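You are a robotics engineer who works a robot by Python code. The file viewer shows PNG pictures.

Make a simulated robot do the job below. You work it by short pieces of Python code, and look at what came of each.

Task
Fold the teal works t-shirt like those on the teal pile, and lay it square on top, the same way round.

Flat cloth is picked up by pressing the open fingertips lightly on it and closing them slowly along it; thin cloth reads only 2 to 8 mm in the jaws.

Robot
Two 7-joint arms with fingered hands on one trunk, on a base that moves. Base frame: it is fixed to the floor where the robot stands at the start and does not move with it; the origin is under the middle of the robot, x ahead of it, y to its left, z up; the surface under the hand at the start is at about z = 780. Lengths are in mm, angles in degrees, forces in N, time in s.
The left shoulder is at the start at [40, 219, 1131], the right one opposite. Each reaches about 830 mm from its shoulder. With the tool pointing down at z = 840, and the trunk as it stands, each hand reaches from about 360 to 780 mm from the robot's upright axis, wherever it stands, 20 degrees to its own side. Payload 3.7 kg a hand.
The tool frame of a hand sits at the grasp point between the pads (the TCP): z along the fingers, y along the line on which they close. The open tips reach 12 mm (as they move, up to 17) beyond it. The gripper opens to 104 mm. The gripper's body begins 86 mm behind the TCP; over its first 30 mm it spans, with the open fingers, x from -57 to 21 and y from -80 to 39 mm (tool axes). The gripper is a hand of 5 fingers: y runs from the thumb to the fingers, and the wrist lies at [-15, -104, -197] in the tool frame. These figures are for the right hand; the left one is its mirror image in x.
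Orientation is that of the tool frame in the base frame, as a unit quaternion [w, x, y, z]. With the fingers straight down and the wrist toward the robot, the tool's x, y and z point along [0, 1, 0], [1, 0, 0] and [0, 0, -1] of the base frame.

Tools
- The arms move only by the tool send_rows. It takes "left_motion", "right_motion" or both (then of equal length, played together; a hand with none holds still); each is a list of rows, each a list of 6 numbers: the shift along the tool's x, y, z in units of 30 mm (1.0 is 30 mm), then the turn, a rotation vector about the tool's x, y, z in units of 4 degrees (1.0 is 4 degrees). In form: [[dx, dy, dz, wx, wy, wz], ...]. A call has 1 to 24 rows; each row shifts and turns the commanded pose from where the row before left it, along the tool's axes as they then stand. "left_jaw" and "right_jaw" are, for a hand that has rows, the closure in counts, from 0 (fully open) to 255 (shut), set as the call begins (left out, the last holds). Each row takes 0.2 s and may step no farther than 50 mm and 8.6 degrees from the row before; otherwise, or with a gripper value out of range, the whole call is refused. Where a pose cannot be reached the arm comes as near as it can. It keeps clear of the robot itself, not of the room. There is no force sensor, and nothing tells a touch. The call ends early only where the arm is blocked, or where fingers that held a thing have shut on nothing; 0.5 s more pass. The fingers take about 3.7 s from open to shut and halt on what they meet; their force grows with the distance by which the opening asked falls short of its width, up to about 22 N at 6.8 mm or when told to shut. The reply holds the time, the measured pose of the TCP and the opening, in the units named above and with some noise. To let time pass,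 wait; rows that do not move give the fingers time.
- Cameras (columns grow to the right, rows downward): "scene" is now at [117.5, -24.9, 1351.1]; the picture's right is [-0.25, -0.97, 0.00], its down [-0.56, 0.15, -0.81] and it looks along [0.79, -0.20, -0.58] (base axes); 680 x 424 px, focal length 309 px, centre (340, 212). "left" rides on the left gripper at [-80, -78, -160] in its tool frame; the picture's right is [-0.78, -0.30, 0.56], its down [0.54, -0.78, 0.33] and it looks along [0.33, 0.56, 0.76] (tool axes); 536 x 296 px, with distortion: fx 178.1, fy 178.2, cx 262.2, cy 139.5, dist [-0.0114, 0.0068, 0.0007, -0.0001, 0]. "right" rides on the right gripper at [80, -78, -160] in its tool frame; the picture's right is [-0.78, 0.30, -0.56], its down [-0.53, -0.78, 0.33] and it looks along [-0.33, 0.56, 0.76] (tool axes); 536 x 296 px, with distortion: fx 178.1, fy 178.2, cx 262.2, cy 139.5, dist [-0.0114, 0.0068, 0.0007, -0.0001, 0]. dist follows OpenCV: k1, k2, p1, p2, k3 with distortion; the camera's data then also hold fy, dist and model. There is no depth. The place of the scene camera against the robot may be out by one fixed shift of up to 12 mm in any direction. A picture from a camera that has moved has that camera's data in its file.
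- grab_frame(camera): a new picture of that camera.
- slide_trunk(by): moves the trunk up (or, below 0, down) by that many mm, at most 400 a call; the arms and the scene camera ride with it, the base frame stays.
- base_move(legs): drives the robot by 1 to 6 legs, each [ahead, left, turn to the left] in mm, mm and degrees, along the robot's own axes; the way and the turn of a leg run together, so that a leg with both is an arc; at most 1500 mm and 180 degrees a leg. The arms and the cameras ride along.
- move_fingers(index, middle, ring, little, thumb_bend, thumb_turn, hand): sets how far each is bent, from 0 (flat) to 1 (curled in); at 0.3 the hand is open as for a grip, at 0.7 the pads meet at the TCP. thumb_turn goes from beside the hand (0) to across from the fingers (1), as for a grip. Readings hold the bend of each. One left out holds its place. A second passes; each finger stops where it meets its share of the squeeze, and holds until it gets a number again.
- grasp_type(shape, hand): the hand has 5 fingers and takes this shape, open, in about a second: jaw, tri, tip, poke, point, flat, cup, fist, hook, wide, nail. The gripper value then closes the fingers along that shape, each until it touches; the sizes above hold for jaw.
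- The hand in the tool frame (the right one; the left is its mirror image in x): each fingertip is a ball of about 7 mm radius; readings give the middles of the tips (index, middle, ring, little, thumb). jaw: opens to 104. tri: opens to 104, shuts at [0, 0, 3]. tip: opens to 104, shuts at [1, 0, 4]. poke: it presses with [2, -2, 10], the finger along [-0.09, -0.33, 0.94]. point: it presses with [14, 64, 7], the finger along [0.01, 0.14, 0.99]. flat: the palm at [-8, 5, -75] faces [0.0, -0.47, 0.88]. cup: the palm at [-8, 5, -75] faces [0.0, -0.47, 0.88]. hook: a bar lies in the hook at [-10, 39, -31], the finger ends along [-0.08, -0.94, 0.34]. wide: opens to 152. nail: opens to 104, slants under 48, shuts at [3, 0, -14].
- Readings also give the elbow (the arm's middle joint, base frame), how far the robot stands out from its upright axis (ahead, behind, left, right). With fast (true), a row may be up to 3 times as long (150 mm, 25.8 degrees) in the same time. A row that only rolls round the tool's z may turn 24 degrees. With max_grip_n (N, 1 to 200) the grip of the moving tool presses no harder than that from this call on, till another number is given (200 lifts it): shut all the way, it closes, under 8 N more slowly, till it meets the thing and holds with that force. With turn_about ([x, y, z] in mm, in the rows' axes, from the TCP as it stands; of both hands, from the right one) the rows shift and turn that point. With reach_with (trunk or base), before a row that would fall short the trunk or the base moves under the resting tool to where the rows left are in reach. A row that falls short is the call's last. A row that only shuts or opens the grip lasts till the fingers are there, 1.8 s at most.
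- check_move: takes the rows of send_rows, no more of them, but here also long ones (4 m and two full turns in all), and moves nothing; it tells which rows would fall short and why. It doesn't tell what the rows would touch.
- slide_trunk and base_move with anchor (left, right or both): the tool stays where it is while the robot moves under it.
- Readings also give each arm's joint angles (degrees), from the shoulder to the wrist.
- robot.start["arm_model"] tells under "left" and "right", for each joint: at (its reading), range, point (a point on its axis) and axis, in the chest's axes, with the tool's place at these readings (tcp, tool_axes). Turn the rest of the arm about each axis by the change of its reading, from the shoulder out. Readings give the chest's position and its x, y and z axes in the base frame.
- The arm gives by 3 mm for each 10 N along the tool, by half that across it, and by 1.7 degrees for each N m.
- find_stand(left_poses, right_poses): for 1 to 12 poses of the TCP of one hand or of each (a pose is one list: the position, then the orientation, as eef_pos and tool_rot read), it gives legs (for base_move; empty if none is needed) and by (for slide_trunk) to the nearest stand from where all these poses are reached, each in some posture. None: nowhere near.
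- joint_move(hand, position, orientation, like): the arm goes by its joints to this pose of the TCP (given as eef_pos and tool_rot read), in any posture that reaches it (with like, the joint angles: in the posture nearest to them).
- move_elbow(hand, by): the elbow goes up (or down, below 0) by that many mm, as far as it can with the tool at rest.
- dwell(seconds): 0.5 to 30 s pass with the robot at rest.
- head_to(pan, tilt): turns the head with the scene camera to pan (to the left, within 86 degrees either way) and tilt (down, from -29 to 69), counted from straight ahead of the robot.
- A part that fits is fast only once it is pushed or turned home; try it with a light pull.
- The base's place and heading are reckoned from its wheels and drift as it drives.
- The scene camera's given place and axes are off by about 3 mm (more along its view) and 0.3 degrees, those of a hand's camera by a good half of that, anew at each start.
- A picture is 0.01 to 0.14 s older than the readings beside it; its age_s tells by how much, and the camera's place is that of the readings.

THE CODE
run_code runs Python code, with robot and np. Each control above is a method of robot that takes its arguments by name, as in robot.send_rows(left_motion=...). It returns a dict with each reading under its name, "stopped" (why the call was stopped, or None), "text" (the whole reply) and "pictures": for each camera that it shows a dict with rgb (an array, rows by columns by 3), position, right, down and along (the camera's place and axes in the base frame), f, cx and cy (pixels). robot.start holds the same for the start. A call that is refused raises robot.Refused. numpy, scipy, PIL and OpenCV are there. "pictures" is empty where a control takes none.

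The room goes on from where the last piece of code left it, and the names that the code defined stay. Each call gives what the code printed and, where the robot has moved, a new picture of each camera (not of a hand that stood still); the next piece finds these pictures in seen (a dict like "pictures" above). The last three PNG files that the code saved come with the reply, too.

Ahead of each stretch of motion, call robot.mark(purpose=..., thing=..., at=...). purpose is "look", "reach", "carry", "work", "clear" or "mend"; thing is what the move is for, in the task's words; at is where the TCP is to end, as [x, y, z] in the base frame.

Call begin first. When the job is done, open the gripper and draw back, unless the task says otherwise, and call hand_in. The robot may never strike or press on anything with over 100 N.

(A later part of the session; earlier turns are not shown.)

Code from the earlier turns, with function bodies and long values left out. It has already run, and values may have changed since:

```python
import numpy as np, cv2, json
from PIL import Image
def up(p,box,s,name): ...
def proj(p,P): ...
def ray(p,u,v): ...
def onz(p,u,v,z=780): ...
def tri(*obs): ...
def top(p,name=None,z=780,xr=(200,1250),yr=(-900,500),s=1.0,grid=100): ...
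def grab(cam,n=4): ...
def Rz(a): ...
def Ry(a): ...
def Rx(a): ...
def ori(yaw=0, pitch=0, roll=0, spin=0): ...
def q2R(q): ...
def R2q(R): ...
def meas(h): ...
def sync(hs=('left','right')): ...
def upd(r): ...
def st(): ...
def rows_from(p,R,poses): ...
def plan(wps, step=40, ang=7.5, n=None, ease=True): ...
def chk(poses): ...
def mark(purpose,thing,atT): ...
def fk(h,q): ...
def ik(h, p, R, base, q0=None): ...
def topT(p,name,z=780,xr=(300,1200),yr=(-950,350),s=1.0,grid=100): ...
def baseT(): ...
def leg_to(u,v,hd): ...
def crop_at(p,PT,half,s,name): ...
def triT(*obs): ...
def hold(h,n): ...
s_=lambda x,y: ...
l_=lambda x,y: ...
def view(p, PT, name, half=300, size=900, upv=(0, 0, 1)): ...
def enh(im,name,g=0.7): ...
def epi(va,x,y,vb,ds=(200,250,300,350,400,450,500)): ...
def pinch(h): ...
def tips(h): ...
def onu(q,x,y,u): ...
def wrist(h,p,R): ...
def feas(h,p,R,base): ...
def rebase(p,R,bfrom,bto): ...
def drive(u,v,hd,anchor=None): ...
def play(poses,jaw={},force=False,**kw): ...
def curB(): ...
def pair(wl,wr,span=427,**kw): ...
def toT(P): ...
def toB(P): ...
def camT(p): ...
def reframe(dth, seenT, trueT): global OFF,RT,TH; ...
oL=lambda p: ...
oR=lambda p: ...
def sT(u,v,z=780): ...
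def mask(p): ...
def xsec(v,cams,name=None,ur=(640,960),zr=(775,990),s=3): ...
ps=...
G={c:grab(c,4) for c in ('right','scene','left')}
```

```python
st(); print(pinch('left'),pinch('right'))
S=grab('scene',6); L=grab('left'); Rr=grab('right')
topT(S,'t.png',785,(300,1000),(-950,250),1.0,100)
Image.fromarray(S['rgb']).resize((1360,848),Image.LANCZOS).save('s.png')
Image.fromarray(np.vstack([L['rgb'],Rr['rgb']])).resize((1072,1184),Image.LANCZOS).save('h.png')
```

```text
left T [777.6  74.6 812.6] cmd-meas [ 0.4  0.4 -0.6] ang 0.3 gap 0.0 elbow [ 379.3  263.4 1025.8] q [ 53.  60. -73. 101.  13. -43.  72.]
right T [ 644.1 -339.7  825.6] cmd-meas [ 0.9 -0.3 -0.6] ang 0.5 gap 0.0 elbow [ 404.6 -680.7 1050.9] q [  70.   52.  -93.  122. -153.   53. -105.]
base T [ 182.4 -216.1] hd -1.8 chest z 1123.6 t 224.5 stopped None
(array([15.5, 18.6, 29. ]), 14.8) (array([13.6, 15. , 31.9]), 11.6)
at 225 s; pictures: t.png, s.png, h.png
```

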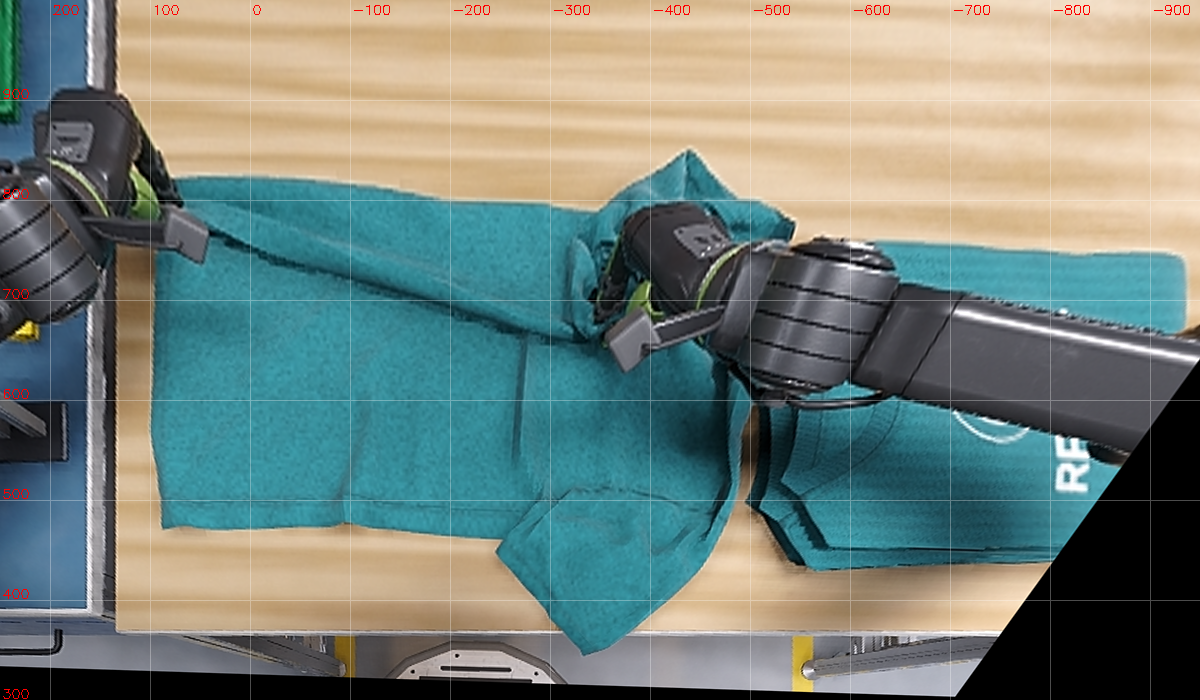

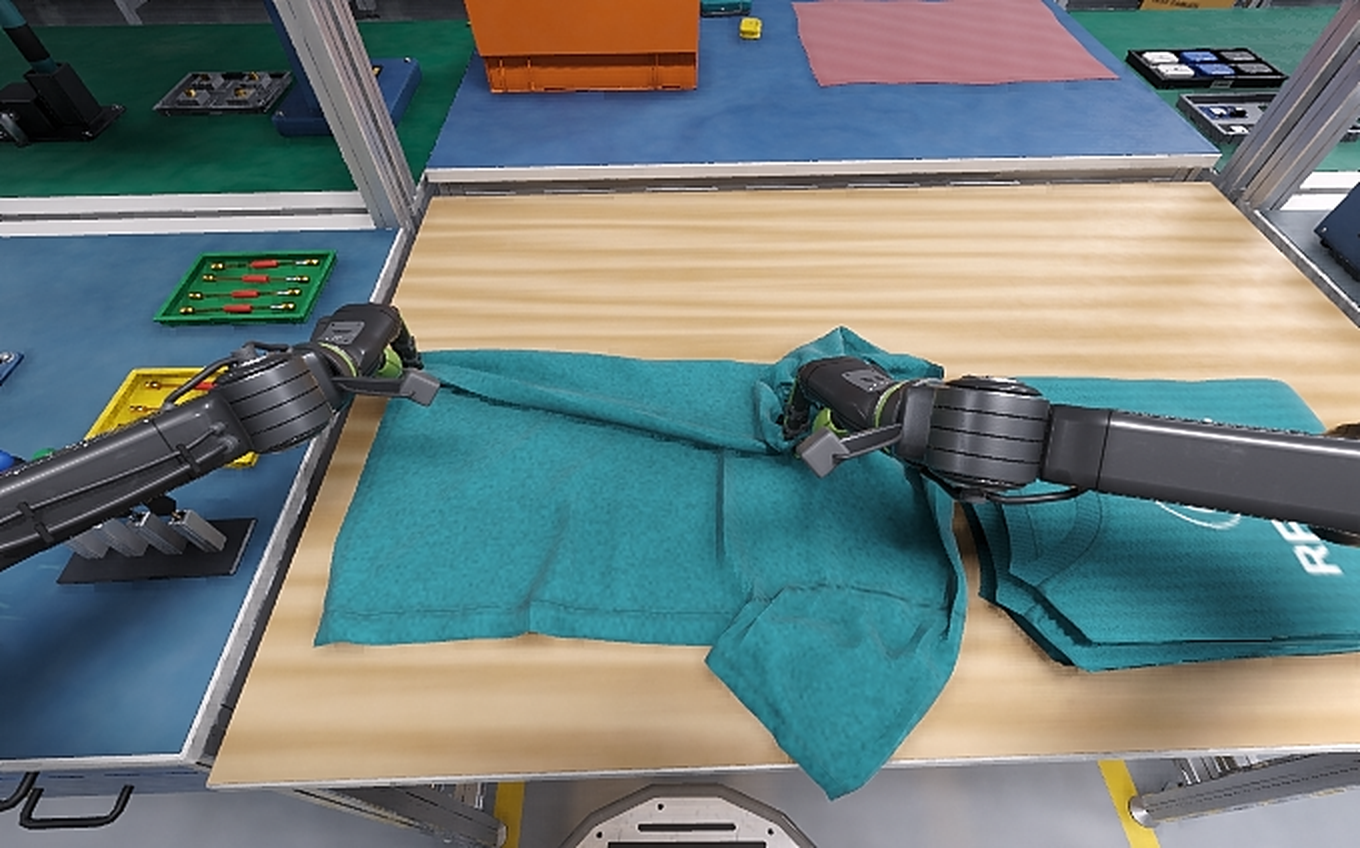

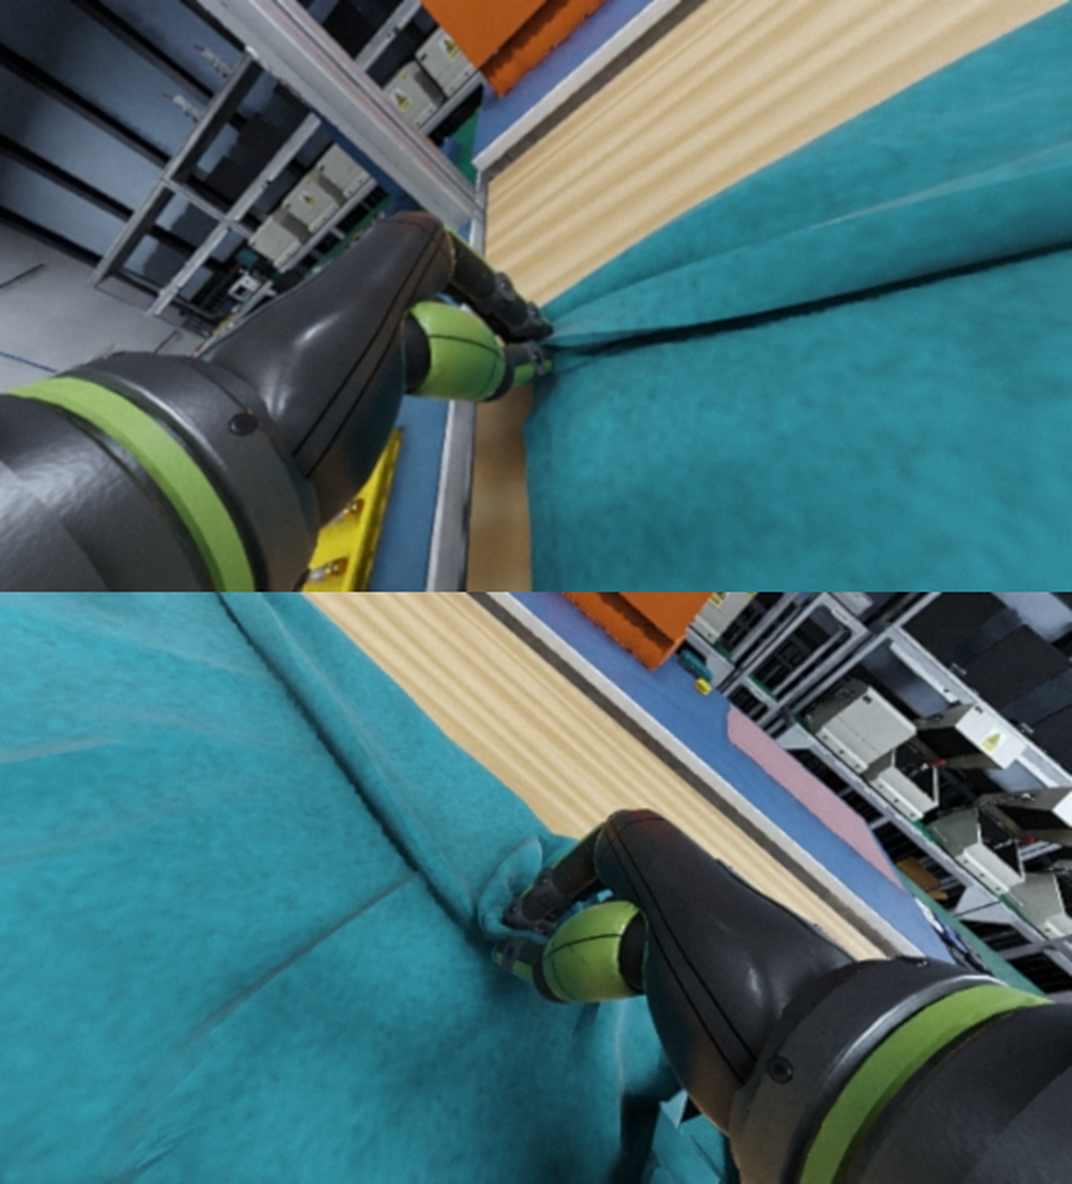

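```python
v1=view(L,(770,40,795),None,130); enh(v1['rgb'],'a.png')
v2=view(Rr,(690,-330,795),None,160); enh(v2['rgb'],'b.png')
v3=view(S,(740,-380,795),None,220); enh(v3['rgb'],'c.png')
```

```text
at 225 s; pictures: a.png, b.png, c.png
```

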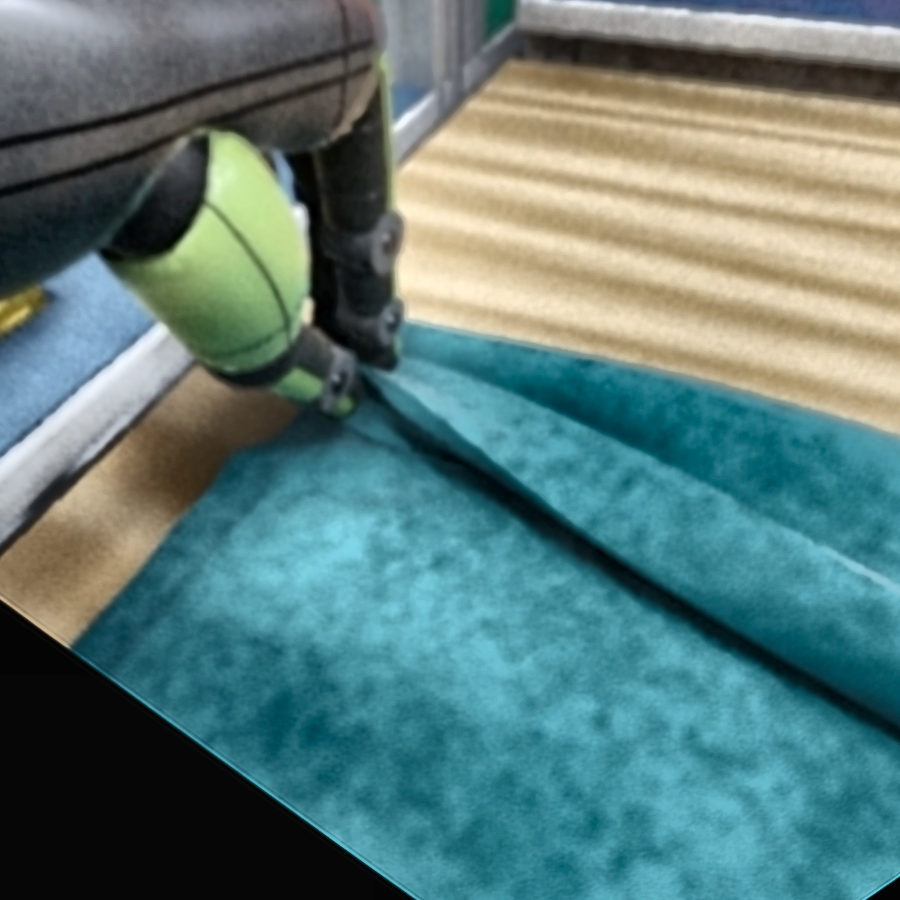

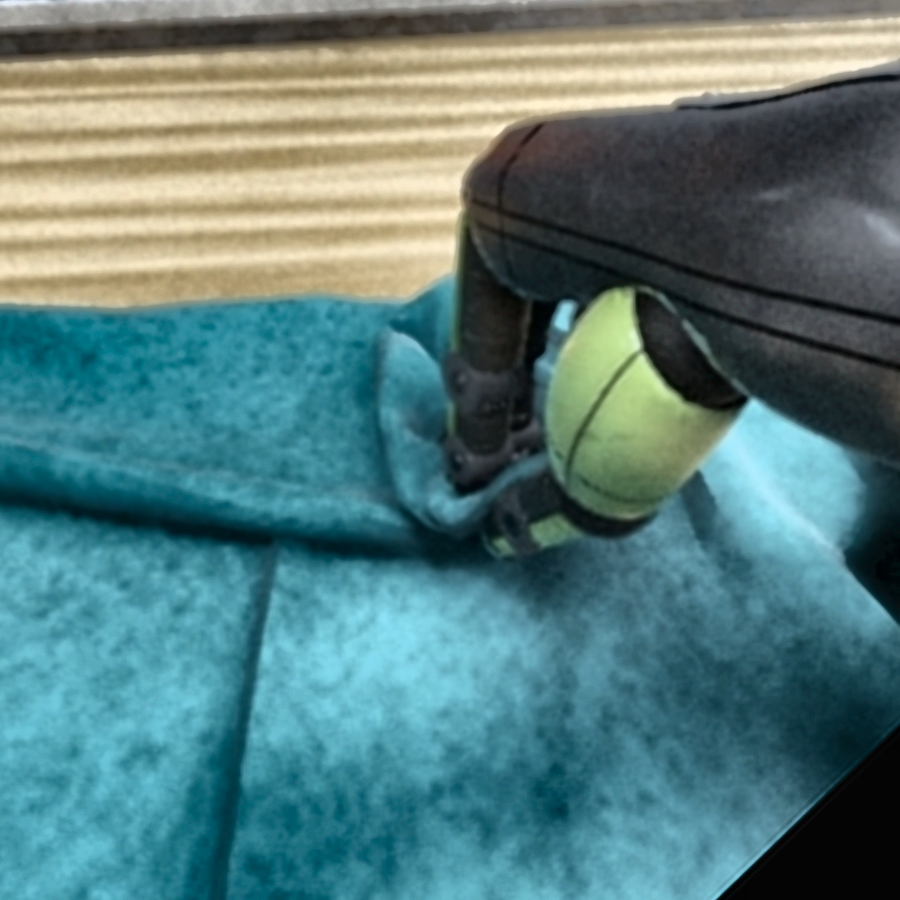

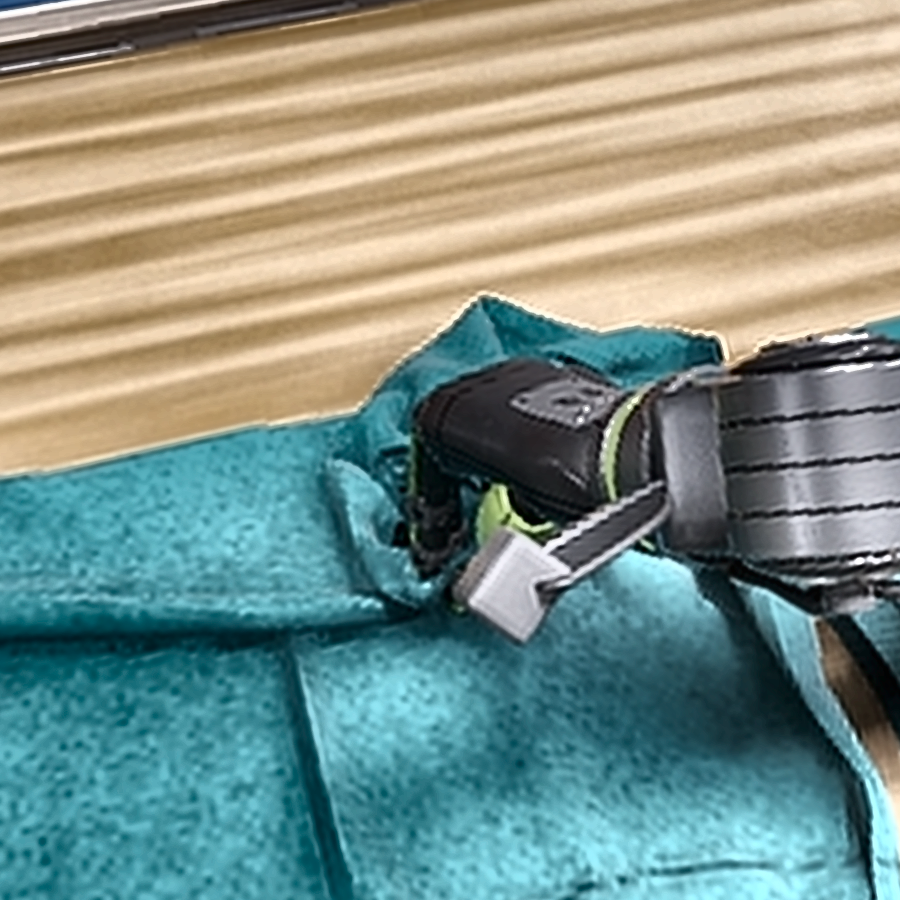

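```python
mark('work','teal works t-shirt',(718,-322,816))
ps=plan({'left':[((777,77,812),None),((772,80,806),None)],'right':[((682,-332,842),None),((718,-322,816),ori(10,10,5))]},step=18)
r=play(ps); st(); print(pinch('left'),pinch('right'))
S=grab('scene',6); L=grab('left'); Rr=grab('right')
topT(S,'t.png',785,(300,1000),(-950,250),1.0,100)
v2=view(Rr,(720,-330,795),None,200); enh(v2['rgb'],'b.png')
```

```text
left T [772.5  80.  806.8] cmd-meas [-0.5 -0.  -0.8] ang 0.2 gap 0.0 elbow [ 375.2  266.5 1029. ] q [ 53.  62. -75. 101.  11. -42.  75.]
right T [ 717.3 -321.6  816.6] cmd-meas [ 0.7 -0.4 -0.6] ang 0.3 gap 0.0 elbow [ 450.7 -633.3 1044. ] q [  72.   40.  -92.  106. -151.   55. -106.]
base T [ 182.4 -216.1] hd -1.8 chest z 1124.7 t 226.2 stopped None
(array([15.5, 18.6, 29. ]), 14.8) (array([13.6, 15. , 31.9]), 11.6)
at 227 s; pictures: scene, right, left, t.png, b.png
```

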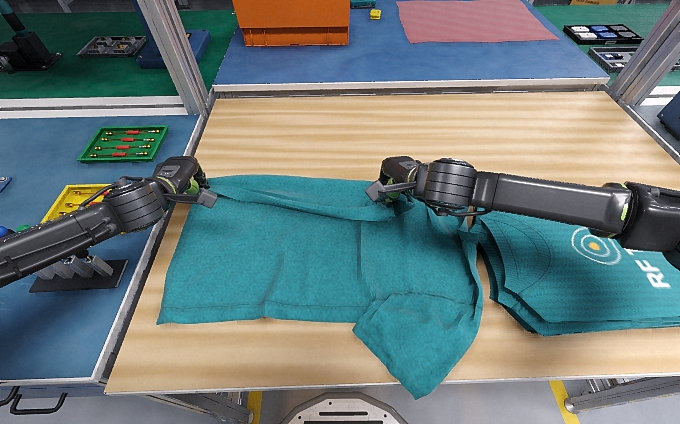

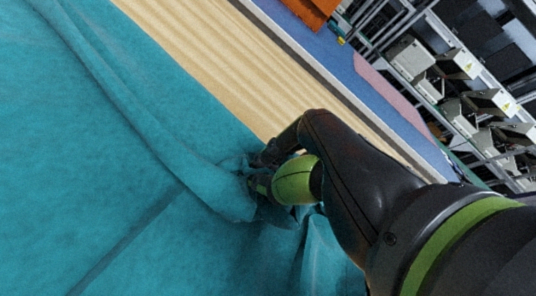

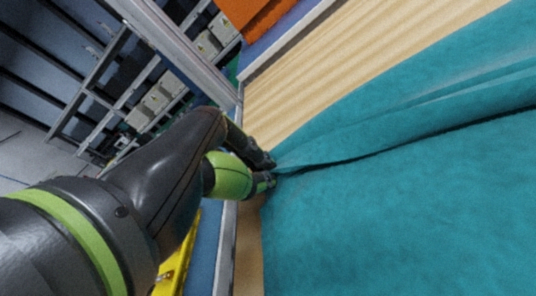

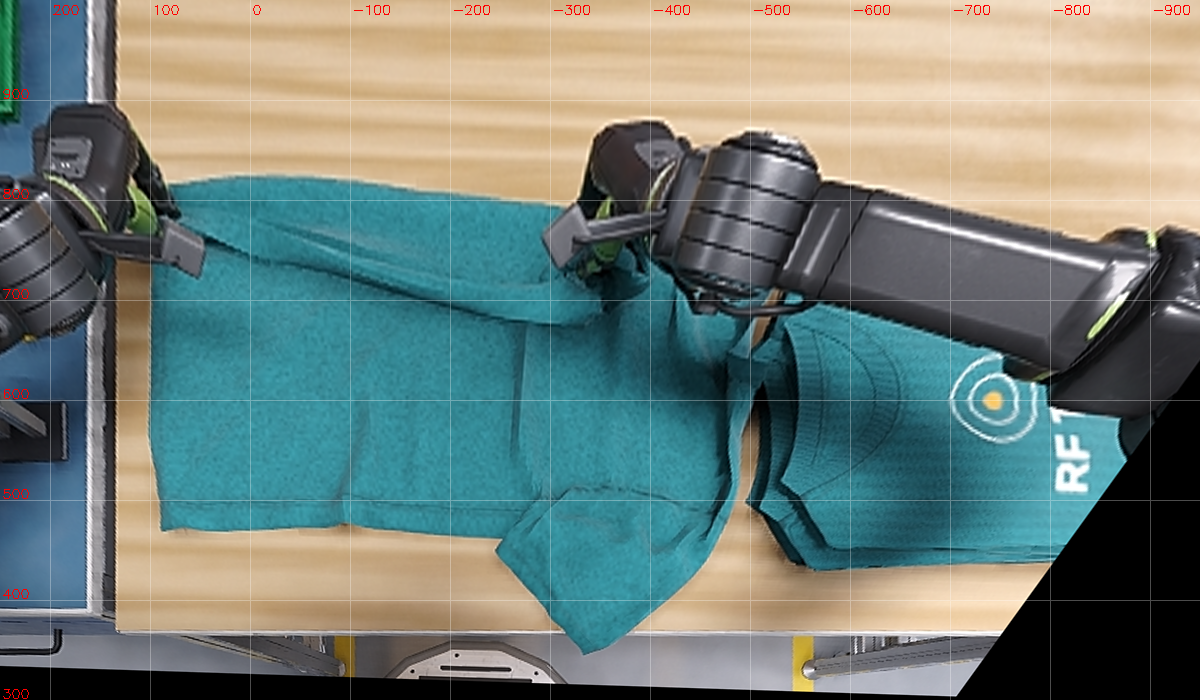

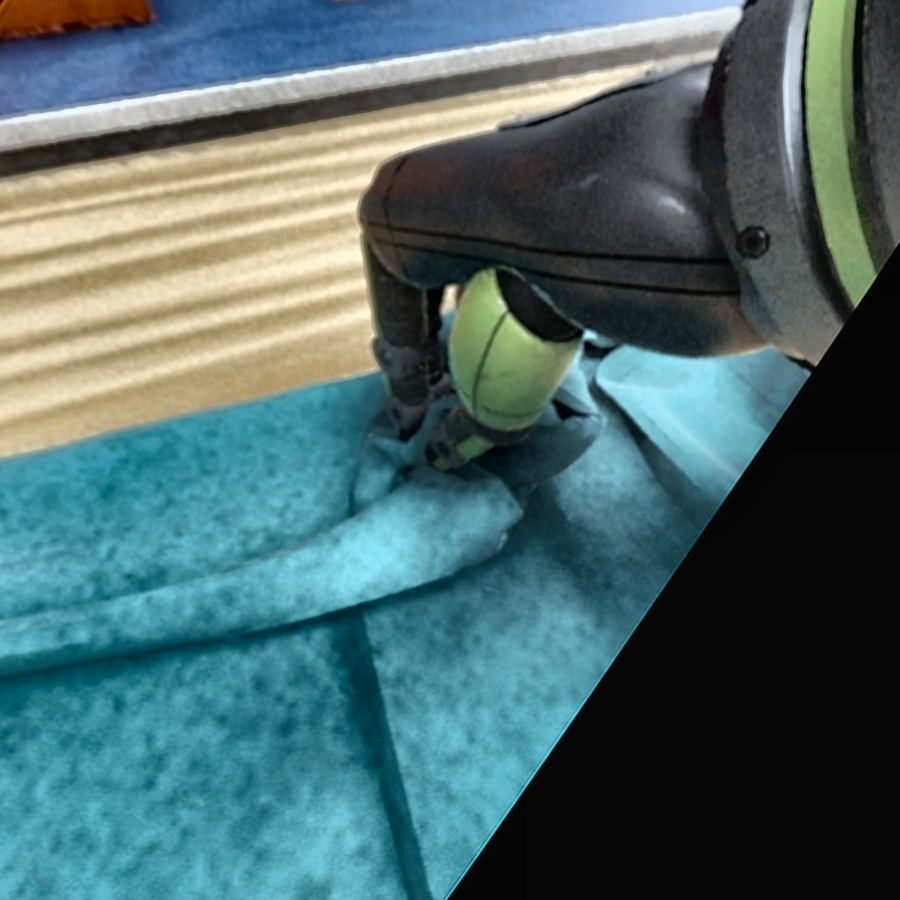

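```python
st()
mark('clear','teal works t-shirt',(640,-400,960))
ps={'left':hold('left',5),'right':hold('right',5)}
r=play(ps,jaw={'left':150,'right':150}); print(pinch('left'),pinch('right'))
ps=plan({'left':[((768,80,840),None),((690,60,930),ori(0,15,0))],'right':[((716,-322,862),None),((610,-440,965),ori(0,10,0))]},step=35)
r=play(ps); st(); print(pinch('left'),pinch('right'))
S=grab('scene',6); L=grab('left'); Rr=grab('right')
topT(S,'t.png',785,(300,1000),(-950,250),1.0,100)
v2=view(Rr,(750,-400,795),None,220); enh(v2['rgb'],'b.png')
v3=view(S,(750,-400,795),None,220); enh(v3['rgb'],'c.png')
```

```text
left T [772.5  80.  806.8] cmd-meas [-0.5 -0.  -0.8] ang 0.2 gap 0.0 elbow [ 375.2  266.5 1029. ] q [ 53.  62. -75. 101.  11. -42.  75.]
right T [ 717.3 -321.6  816.6] cmd-meas [ 0.7 -0.4 -0.6] ang 0.3 gap 0.0 elbow [ 450.7 -633.3 1044. ] q [  72.   40.  -92.  106. -151.   55. -106.]
base T [ 182.4 -216.1] hd -1.8 chest z 1124.7 t 226.2 stopped None
(array([58.5, 59. , 65.7]), 58.0) (array([58.2, 59.3, 65.1]), 58.0)
left T [689.5  59.3 930.8] cmd-meas [ 0.5  0.7 -0.8] ang 0.1 gap 42.5 elbow [ 344.2  295.2 1086.2] q [ 66.  73. -70. 125.  38. -63.  63.]
right T [ 609.1 -440.7  965. ] cmd-meas [0.9 0.7 0. ] ang 0.5 gap 42.8 elbow [ 349.1 -724.2 1124.1] q [  89.   67.  -85.  138. -132.   77. -106.]
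base T [ 182.4 -216.1] hd -1.8 chest z 1123.7 t 231.1 stopped None
(array([59.1, 59.3, 66. ]), 58.5) (array([58.2, 59.3, 65.1]), 58.0)
at 231 s; pictures: scene, right, left, t.png, b.png, c.png
```

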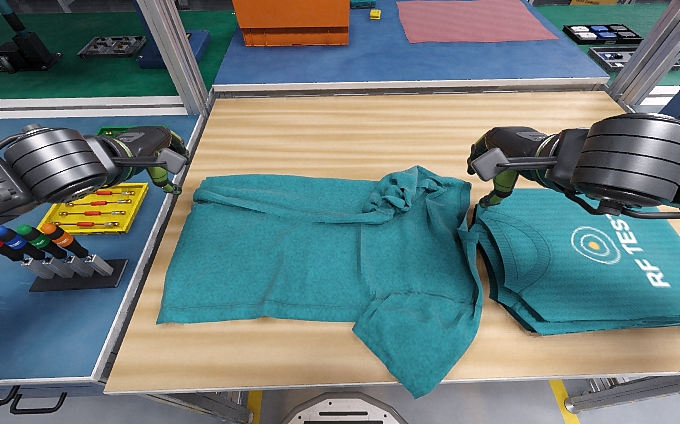

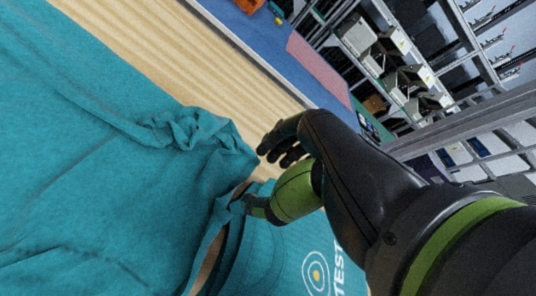

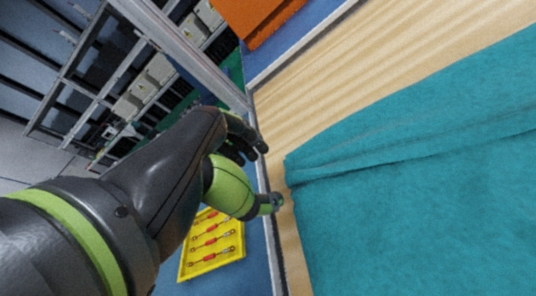

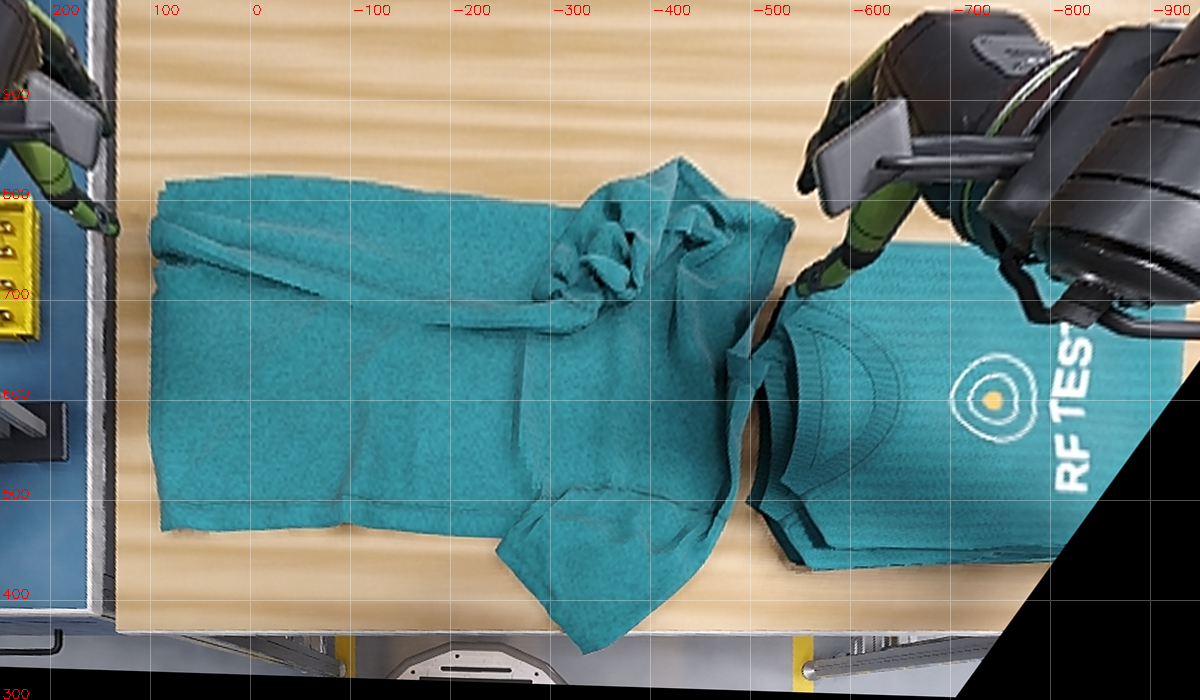

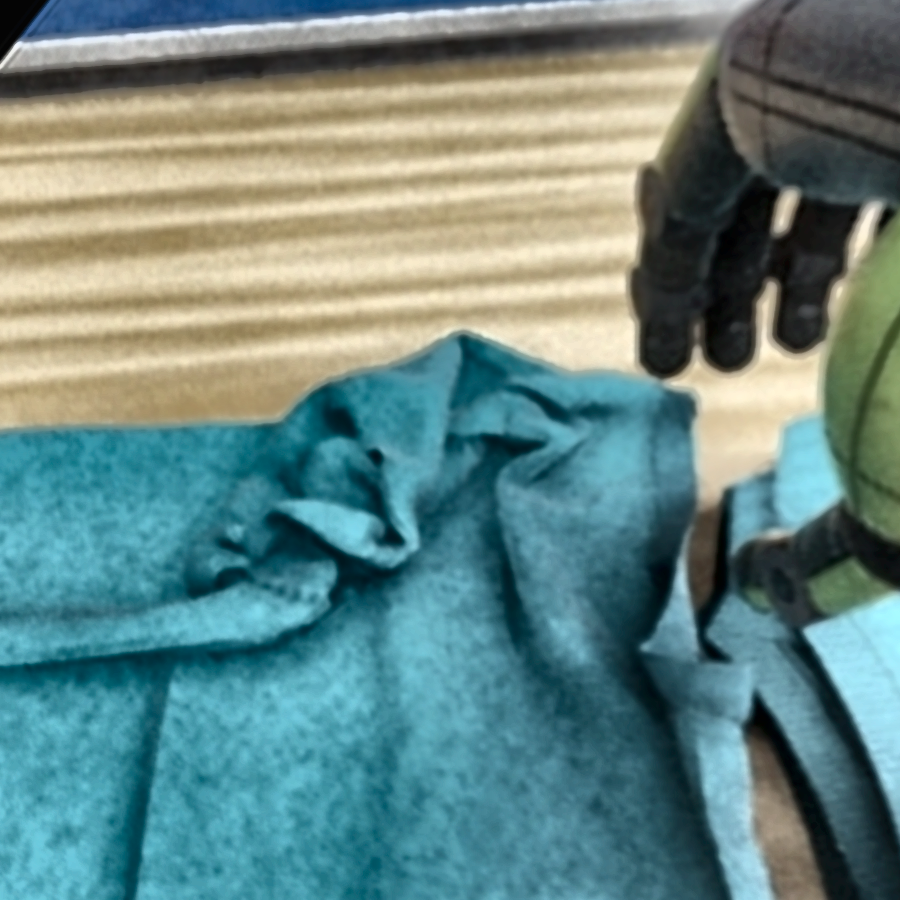

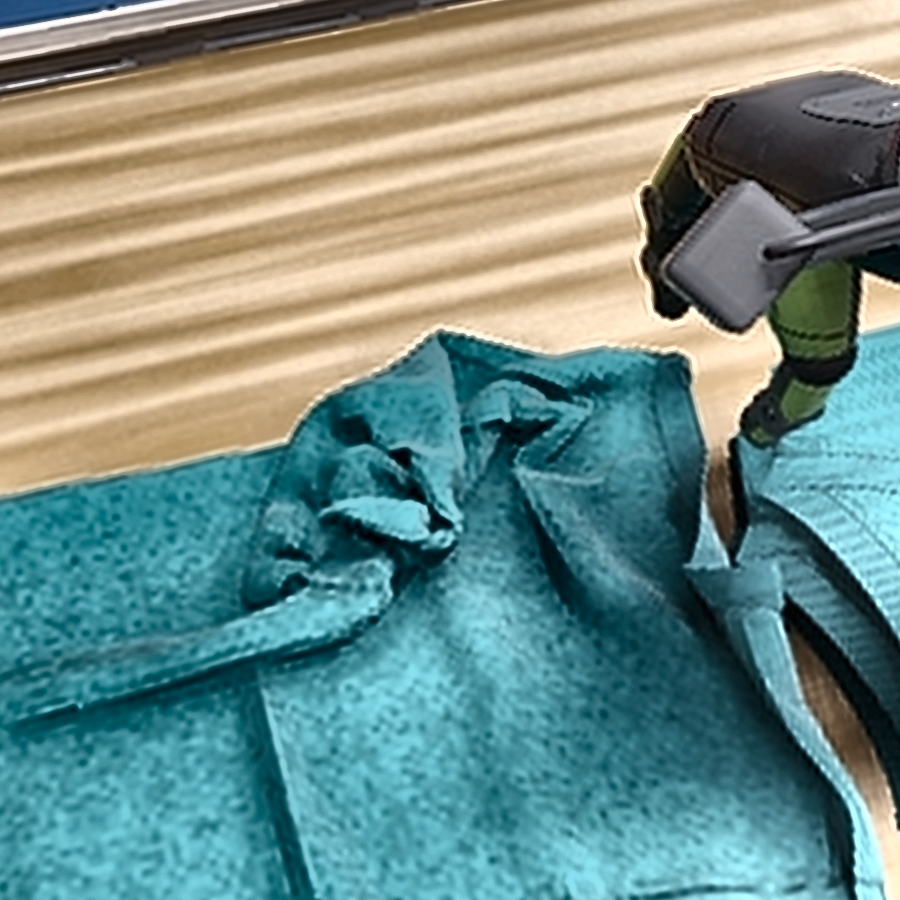

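```python
S=grab('scene',10); Rr=grab('right',10); L=grab('left',10)
vR=view(Rr,(745,-365,800),None,110); enh(vR['rgb'],'b.png')
vS=view(S,(745,-365,800),None,110); enh(vS['rgb'],'c.png')
vL=view(L,(745,-365,800),None,160); enh(vL['rgb'],'a.png')
print(vR['position'],vS['position'],vL['position'])
```

```text
[ 504.  -360.5 1109.1] [ 285.4 -219.2 1318.8] [ 573.2  -20.8 1065.2]
at 231 s; pictures: b.png, c.png, a.png
```

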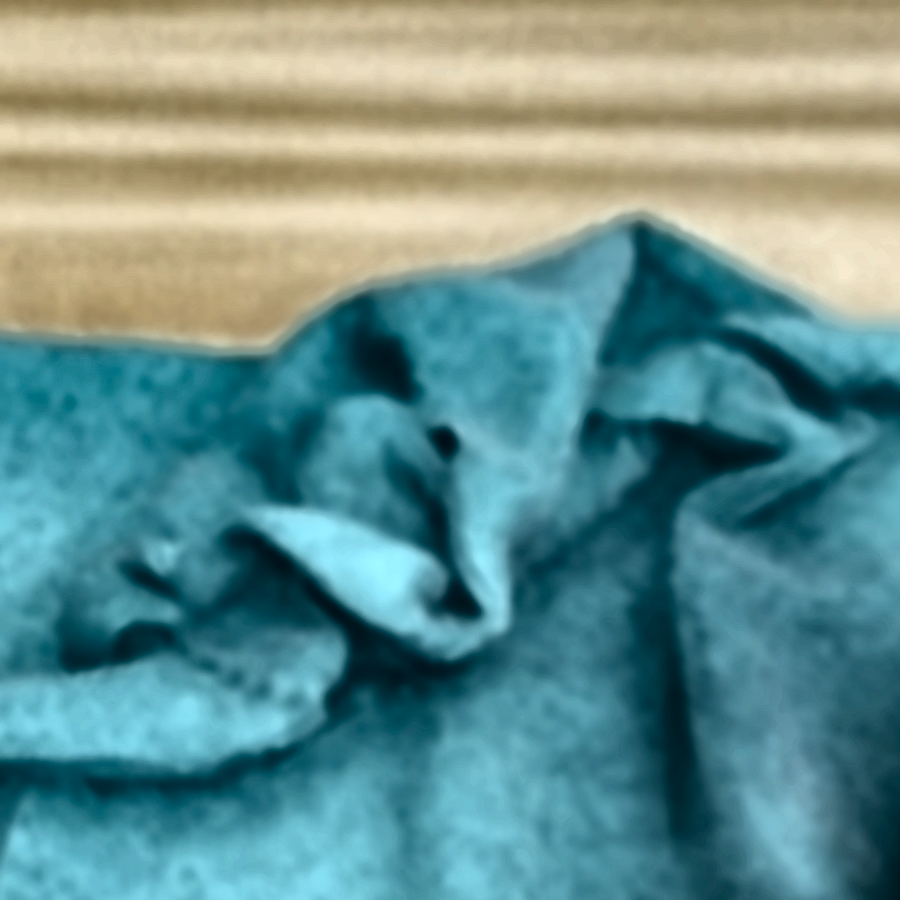

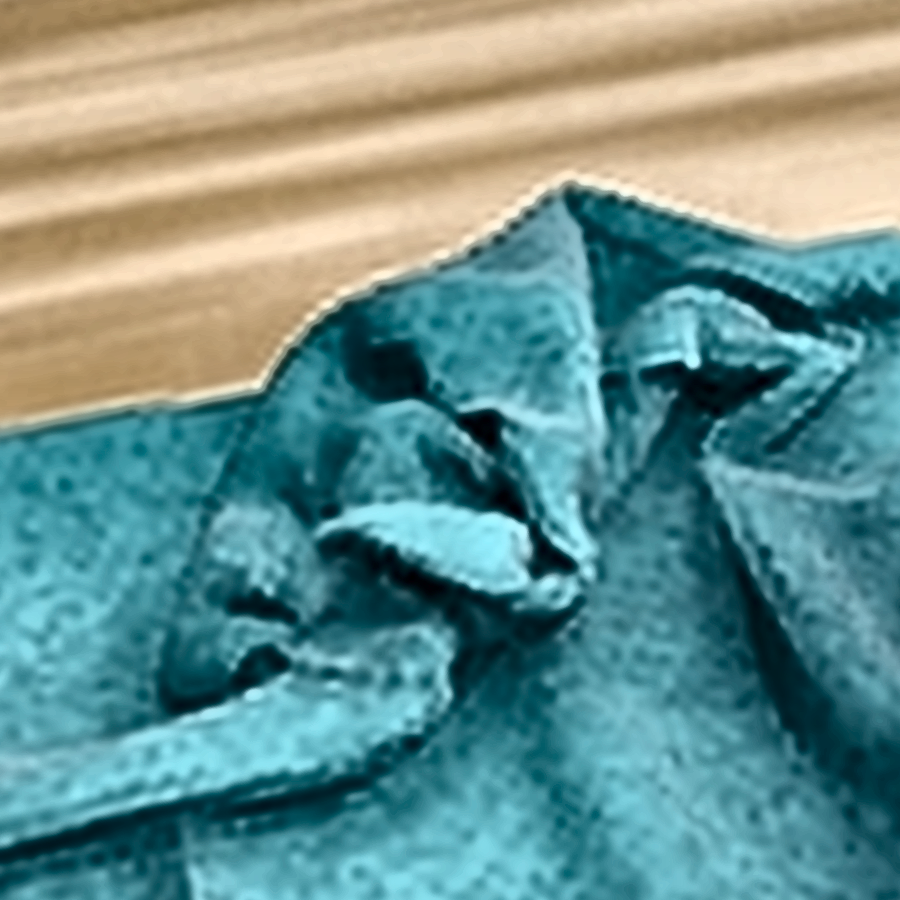

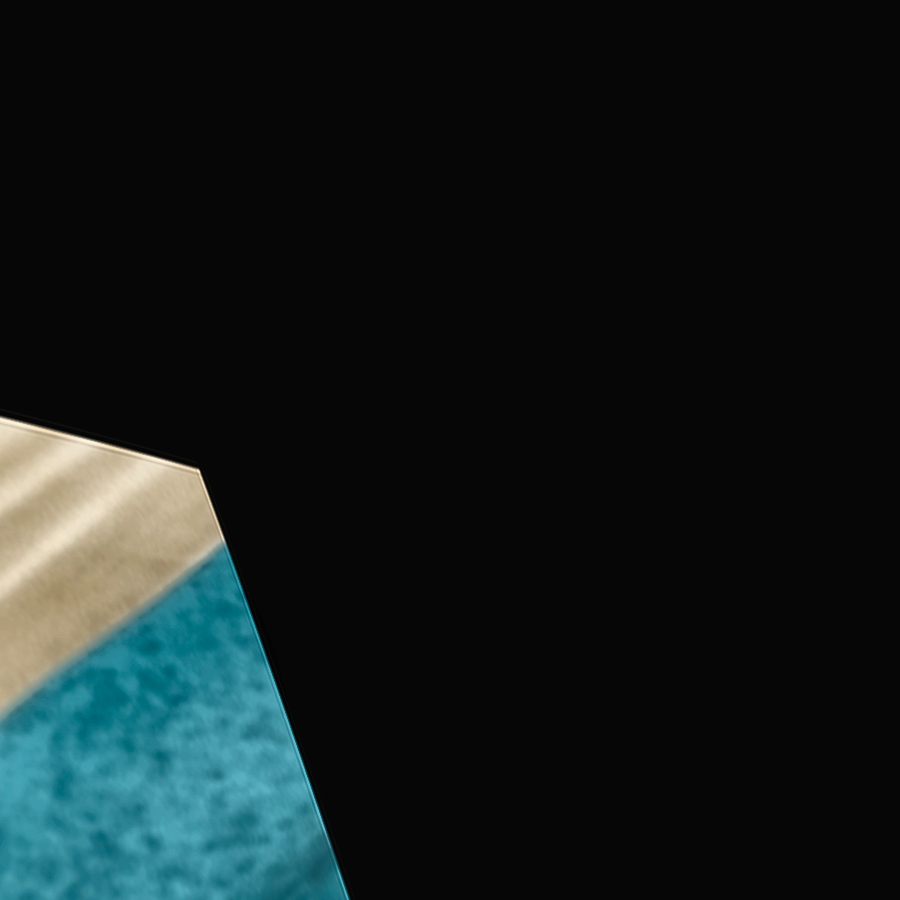

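```python
pts={'peak':((640,218),(568,183)),'cuff tip':((240,518),(322,528)),'elbow':((503,622),(592,565)),'hole':((443,440),(483,427)),'band end':((340,650),(448,650)),'hole2':((143,638),(262,662)),'notch':((272,350),(263,385)),'wr':((685,515),(708,462)),'wr2':((872,430),(858,345)),'hole3':((380,360),(385,365))}
for k,(a,b) in pts.items(): print(k,tri((vR,*a),(vS,*b)))
```

```text
peak (array([ 800.1, -414.2,  825.5]), [1.1, 1.1])
cuff tip (array([ 698.9, -320.5,  836.8]), [0.3, 0.3])
elbow (array([ 674.2, -374.8,  833.1]), [0.9, 0.9])
hole (array([ 716.1, -363.2,  839.2]), [0.9, 0.9])
band end (array([ 678.2, -341.6,  813.2]), [2.7, 2.7])
hole2 (array([ 678.8, -300.2,  821.6]), [0.8, 0.8])
notch (array([ 759.4, -322.7,  821.6]), [0.1, 0.1])
wr (array([ 714.8, -418.8,  811. ]), [1.7, 1.7])
wr2 (array([ 725.5, -460.2,  827.7]), [1.7, 1.7])
hole3 (array([ 744.7, -349. ,  834.4]), [0.3, 0.3])
at 231 s; pictures: none, as the robot has not moved
```

```python
mark('reach','teal works t-shirt',(694,-332,830))
ps=plan({'right':[((670,-360,915),None),((692,-332,872),ori(-24,6,0))]},step=38)
r=play(ps,jaw={'right':162}); st(); print(tips('right'))
R2=grab('right',8); S2=grab('scene',6)
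v2=view(R2,(700,-340,830),None,90); enh(v2['rgb'],'b.png')
print(v2['position'])
for t in tips('right'): print(proj(v2,t),proj(v2,t-[0,0,42]))
```

```text
left T [689.6  60.1 930.2] cmd-meas [ 0.4 -0.1 -0.2] ang 0.1 gap 42.5 elbow [ 343.3  295.6 1086. ] q [ 66.  73. -70. 125.  38. -63.  63.]
right T [ 690.9 -331.8  872.6] cmd-meas [ 1.1 -0.2 -0.6] ang 0.2 gap 38.2 elbow [ 492.8 -578.2 1069. ] q [  79.   28.  -89.  109. -143.   98.  -80.]
base T [ 182.4 -216.1] hd -1.8 chest z 1123.8 t 233.0 stopped None
[[ 717.4 -337.1  871.7]
 [ 710.1 -352.5  870.7]
 [ 703.6 -367.7  875.9]
 [ 698.6 -381.   887.4]
 [ 666.1 -320.9  866.2]]
[ 638.3 -218.5 1023.6]
[353.1 287.2] [367.  429.7]
[431.6 247.8] [434.1 391.9]
[501.4 185.1] [494.3 336.8]
[561.7  98.8] [546.1 264.9]
[585.5 485.5] [564.6 608.4]
at 233 s; pictures: scene, right, b.png
```

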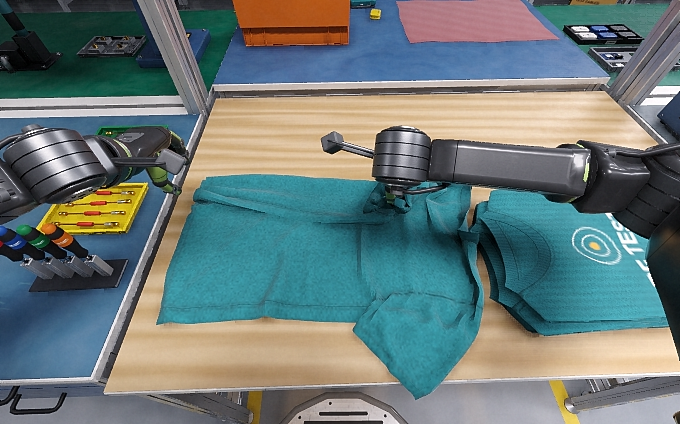

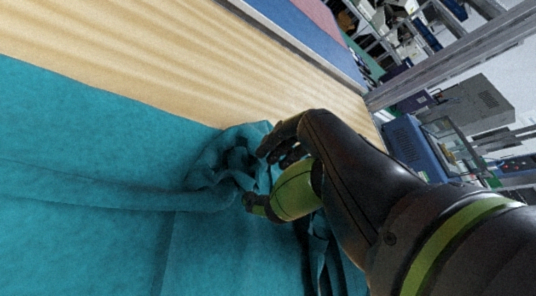

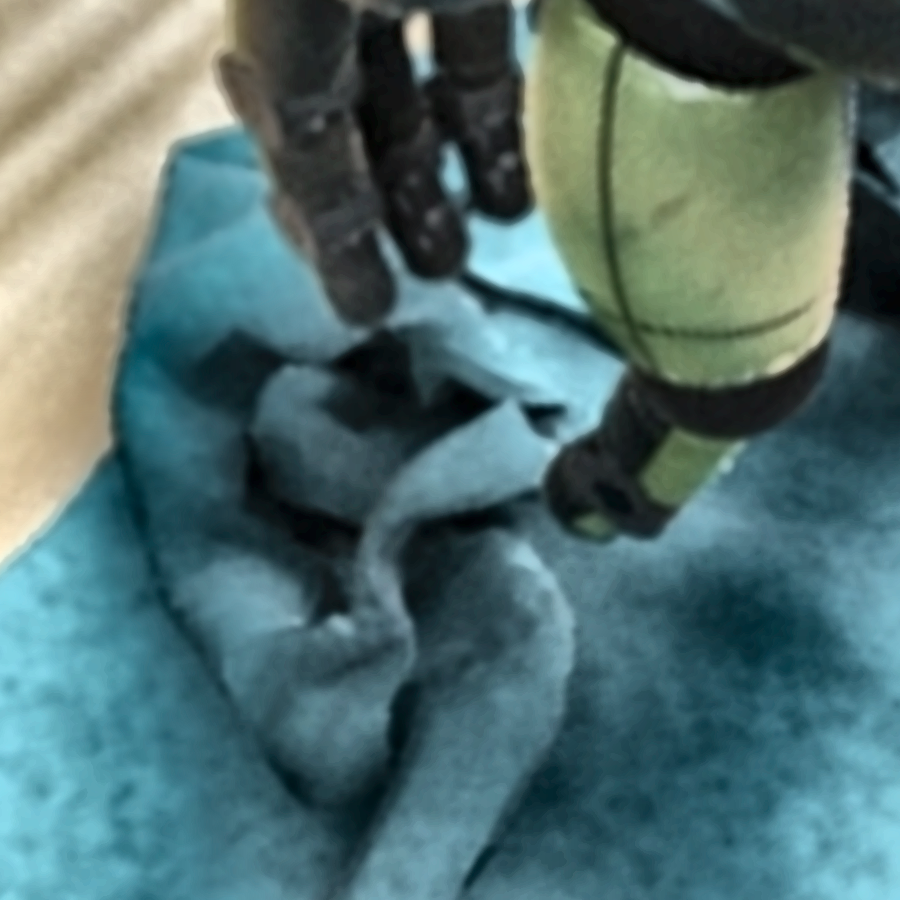

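```python
mark('reach','teal works t-shirt',(690,-335,830))
ps=plan({'right':[((690,-335,830),None)]},step=20)
r=play(ps)
R2=grab('right',6); v2=view(R2,(700,-340,830),None,90); enh(v2['rgb'],'a.png')
r=play({'right':hold('right',9)},jaw={'right':255}); st(); print(pinch('right'))
R2=grab('right',6); v2=view(R2,(700,-340,830),None,90); enh(v2['rgb'],'b.png')
```

```text
left T [689.7  60.1 930.1] cmd-meas [ 0.3 -0.1 -0.1] ang 0.1 gap 42.5 elbow [ 343.3  295.6 1086. ] q [ 66.  73. -70. 125.  38. -63.  63.]
right T [ 689.4 -334.9  830.2] cmd-meas [ 0.6 -0.1 -0.2] ang 0.3 gap 0.0 elbow [ 488.2 -579.8 1049.9] q [  75.   29.  -93.  107. -148.   94.  -78.]
base T [ 182.4 -216.1] hd -1.8 chest z 1123.8 t 239.0 stopped None
(array([ 8.4, 11.4, 28.2]), 7.4)
at 239 s; pictures: scene, right, a.png, b.png
```

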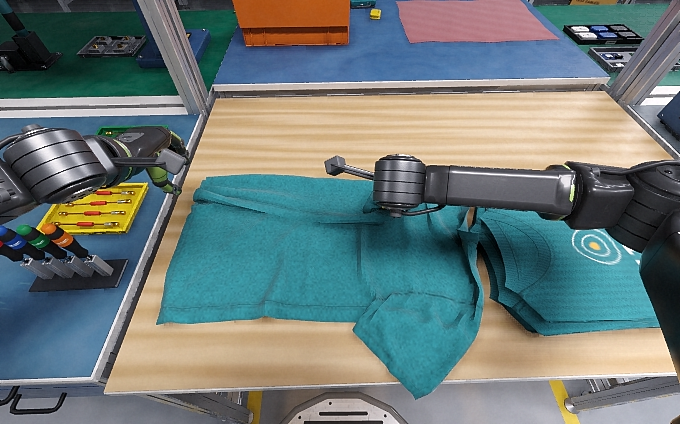

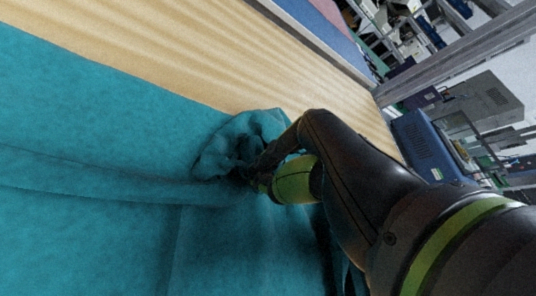

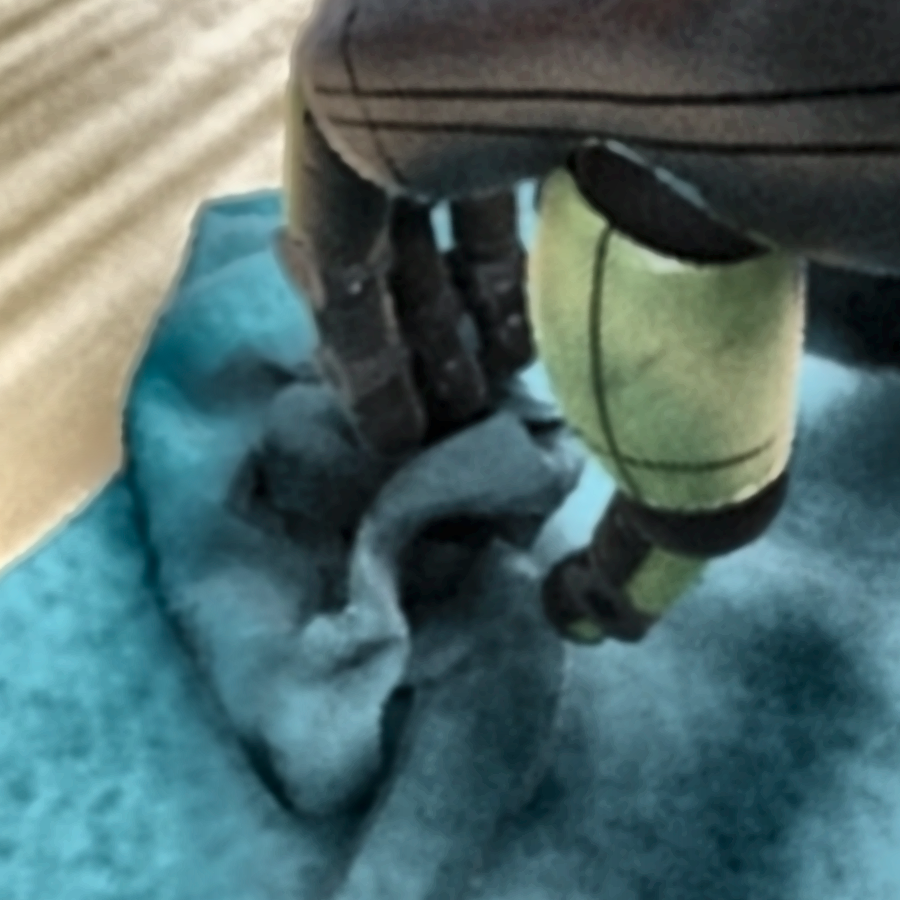

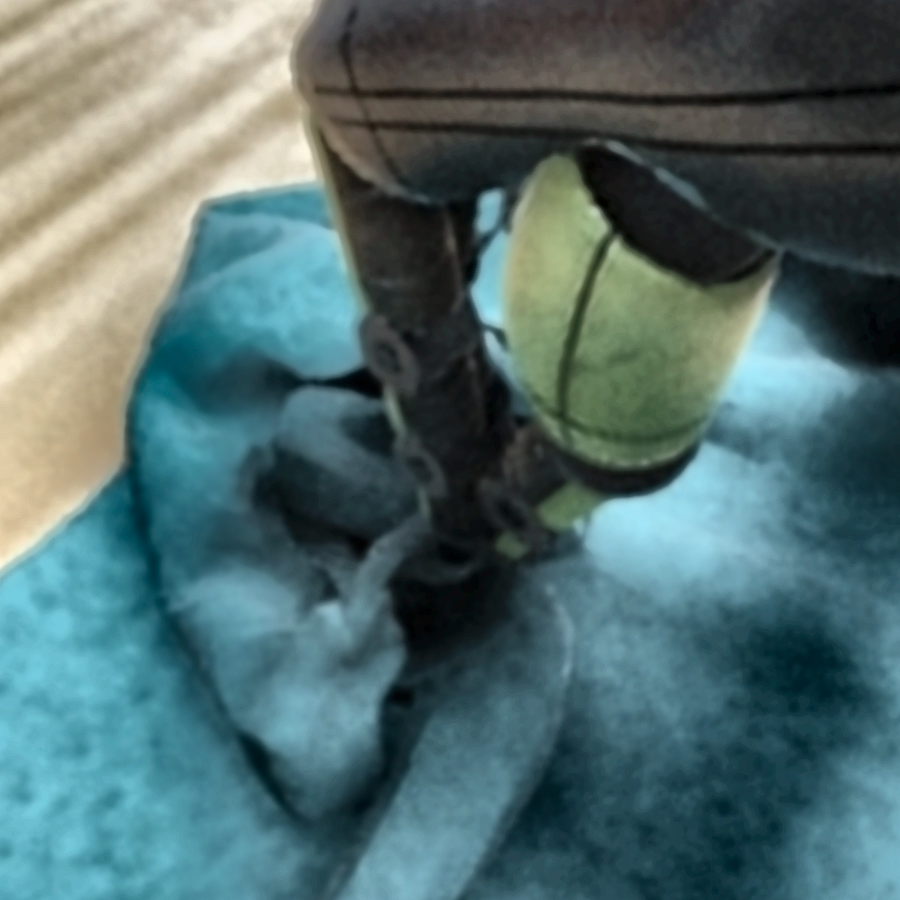

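```python
mark('work','teal works t-shirt',(760,-365,950))
ps=plan({'right':[((705,-343,885),None),((760,-365,950),ori(0,18,0))]},step=25)
r=play(ps); st(); print(pinch('right'))
S=grab('scene',6); R2=grab('right',6)
v2=view(R2,(770,-365,860),None,170); enh(v2['rgb'],'b.png')
v3=view(S,(760,-365,850),None,220); enh(v3['rgb'],'c.png')
```

```text
left T [689.7  59.9 930.1] cmd-meas [ 0.3  0.1 -0.1] ang 0.1 gap 42.5 elbow [ 343.3  295.6 1086. ] q [ 66.  73. -70. 125.  38. -63.  63.]
right T [ 758.9 -365.3  950.7] cmd-meas [ 1.1  0.3 -0.7] ang 0.1 gap 0.0 elbow [ 458.1 -639.6 1109. ] q [  86.   42.  -88.  109. -145.   70. -104.]
base T [ 182.4 -216.1] hd -1.8 chest z 1123.8 t 240.9 stopped None
(array([ 9.4, 11.4, 28.2]), 8.2)
at 241 s; pictures: scene, right, b.png, c.png
```

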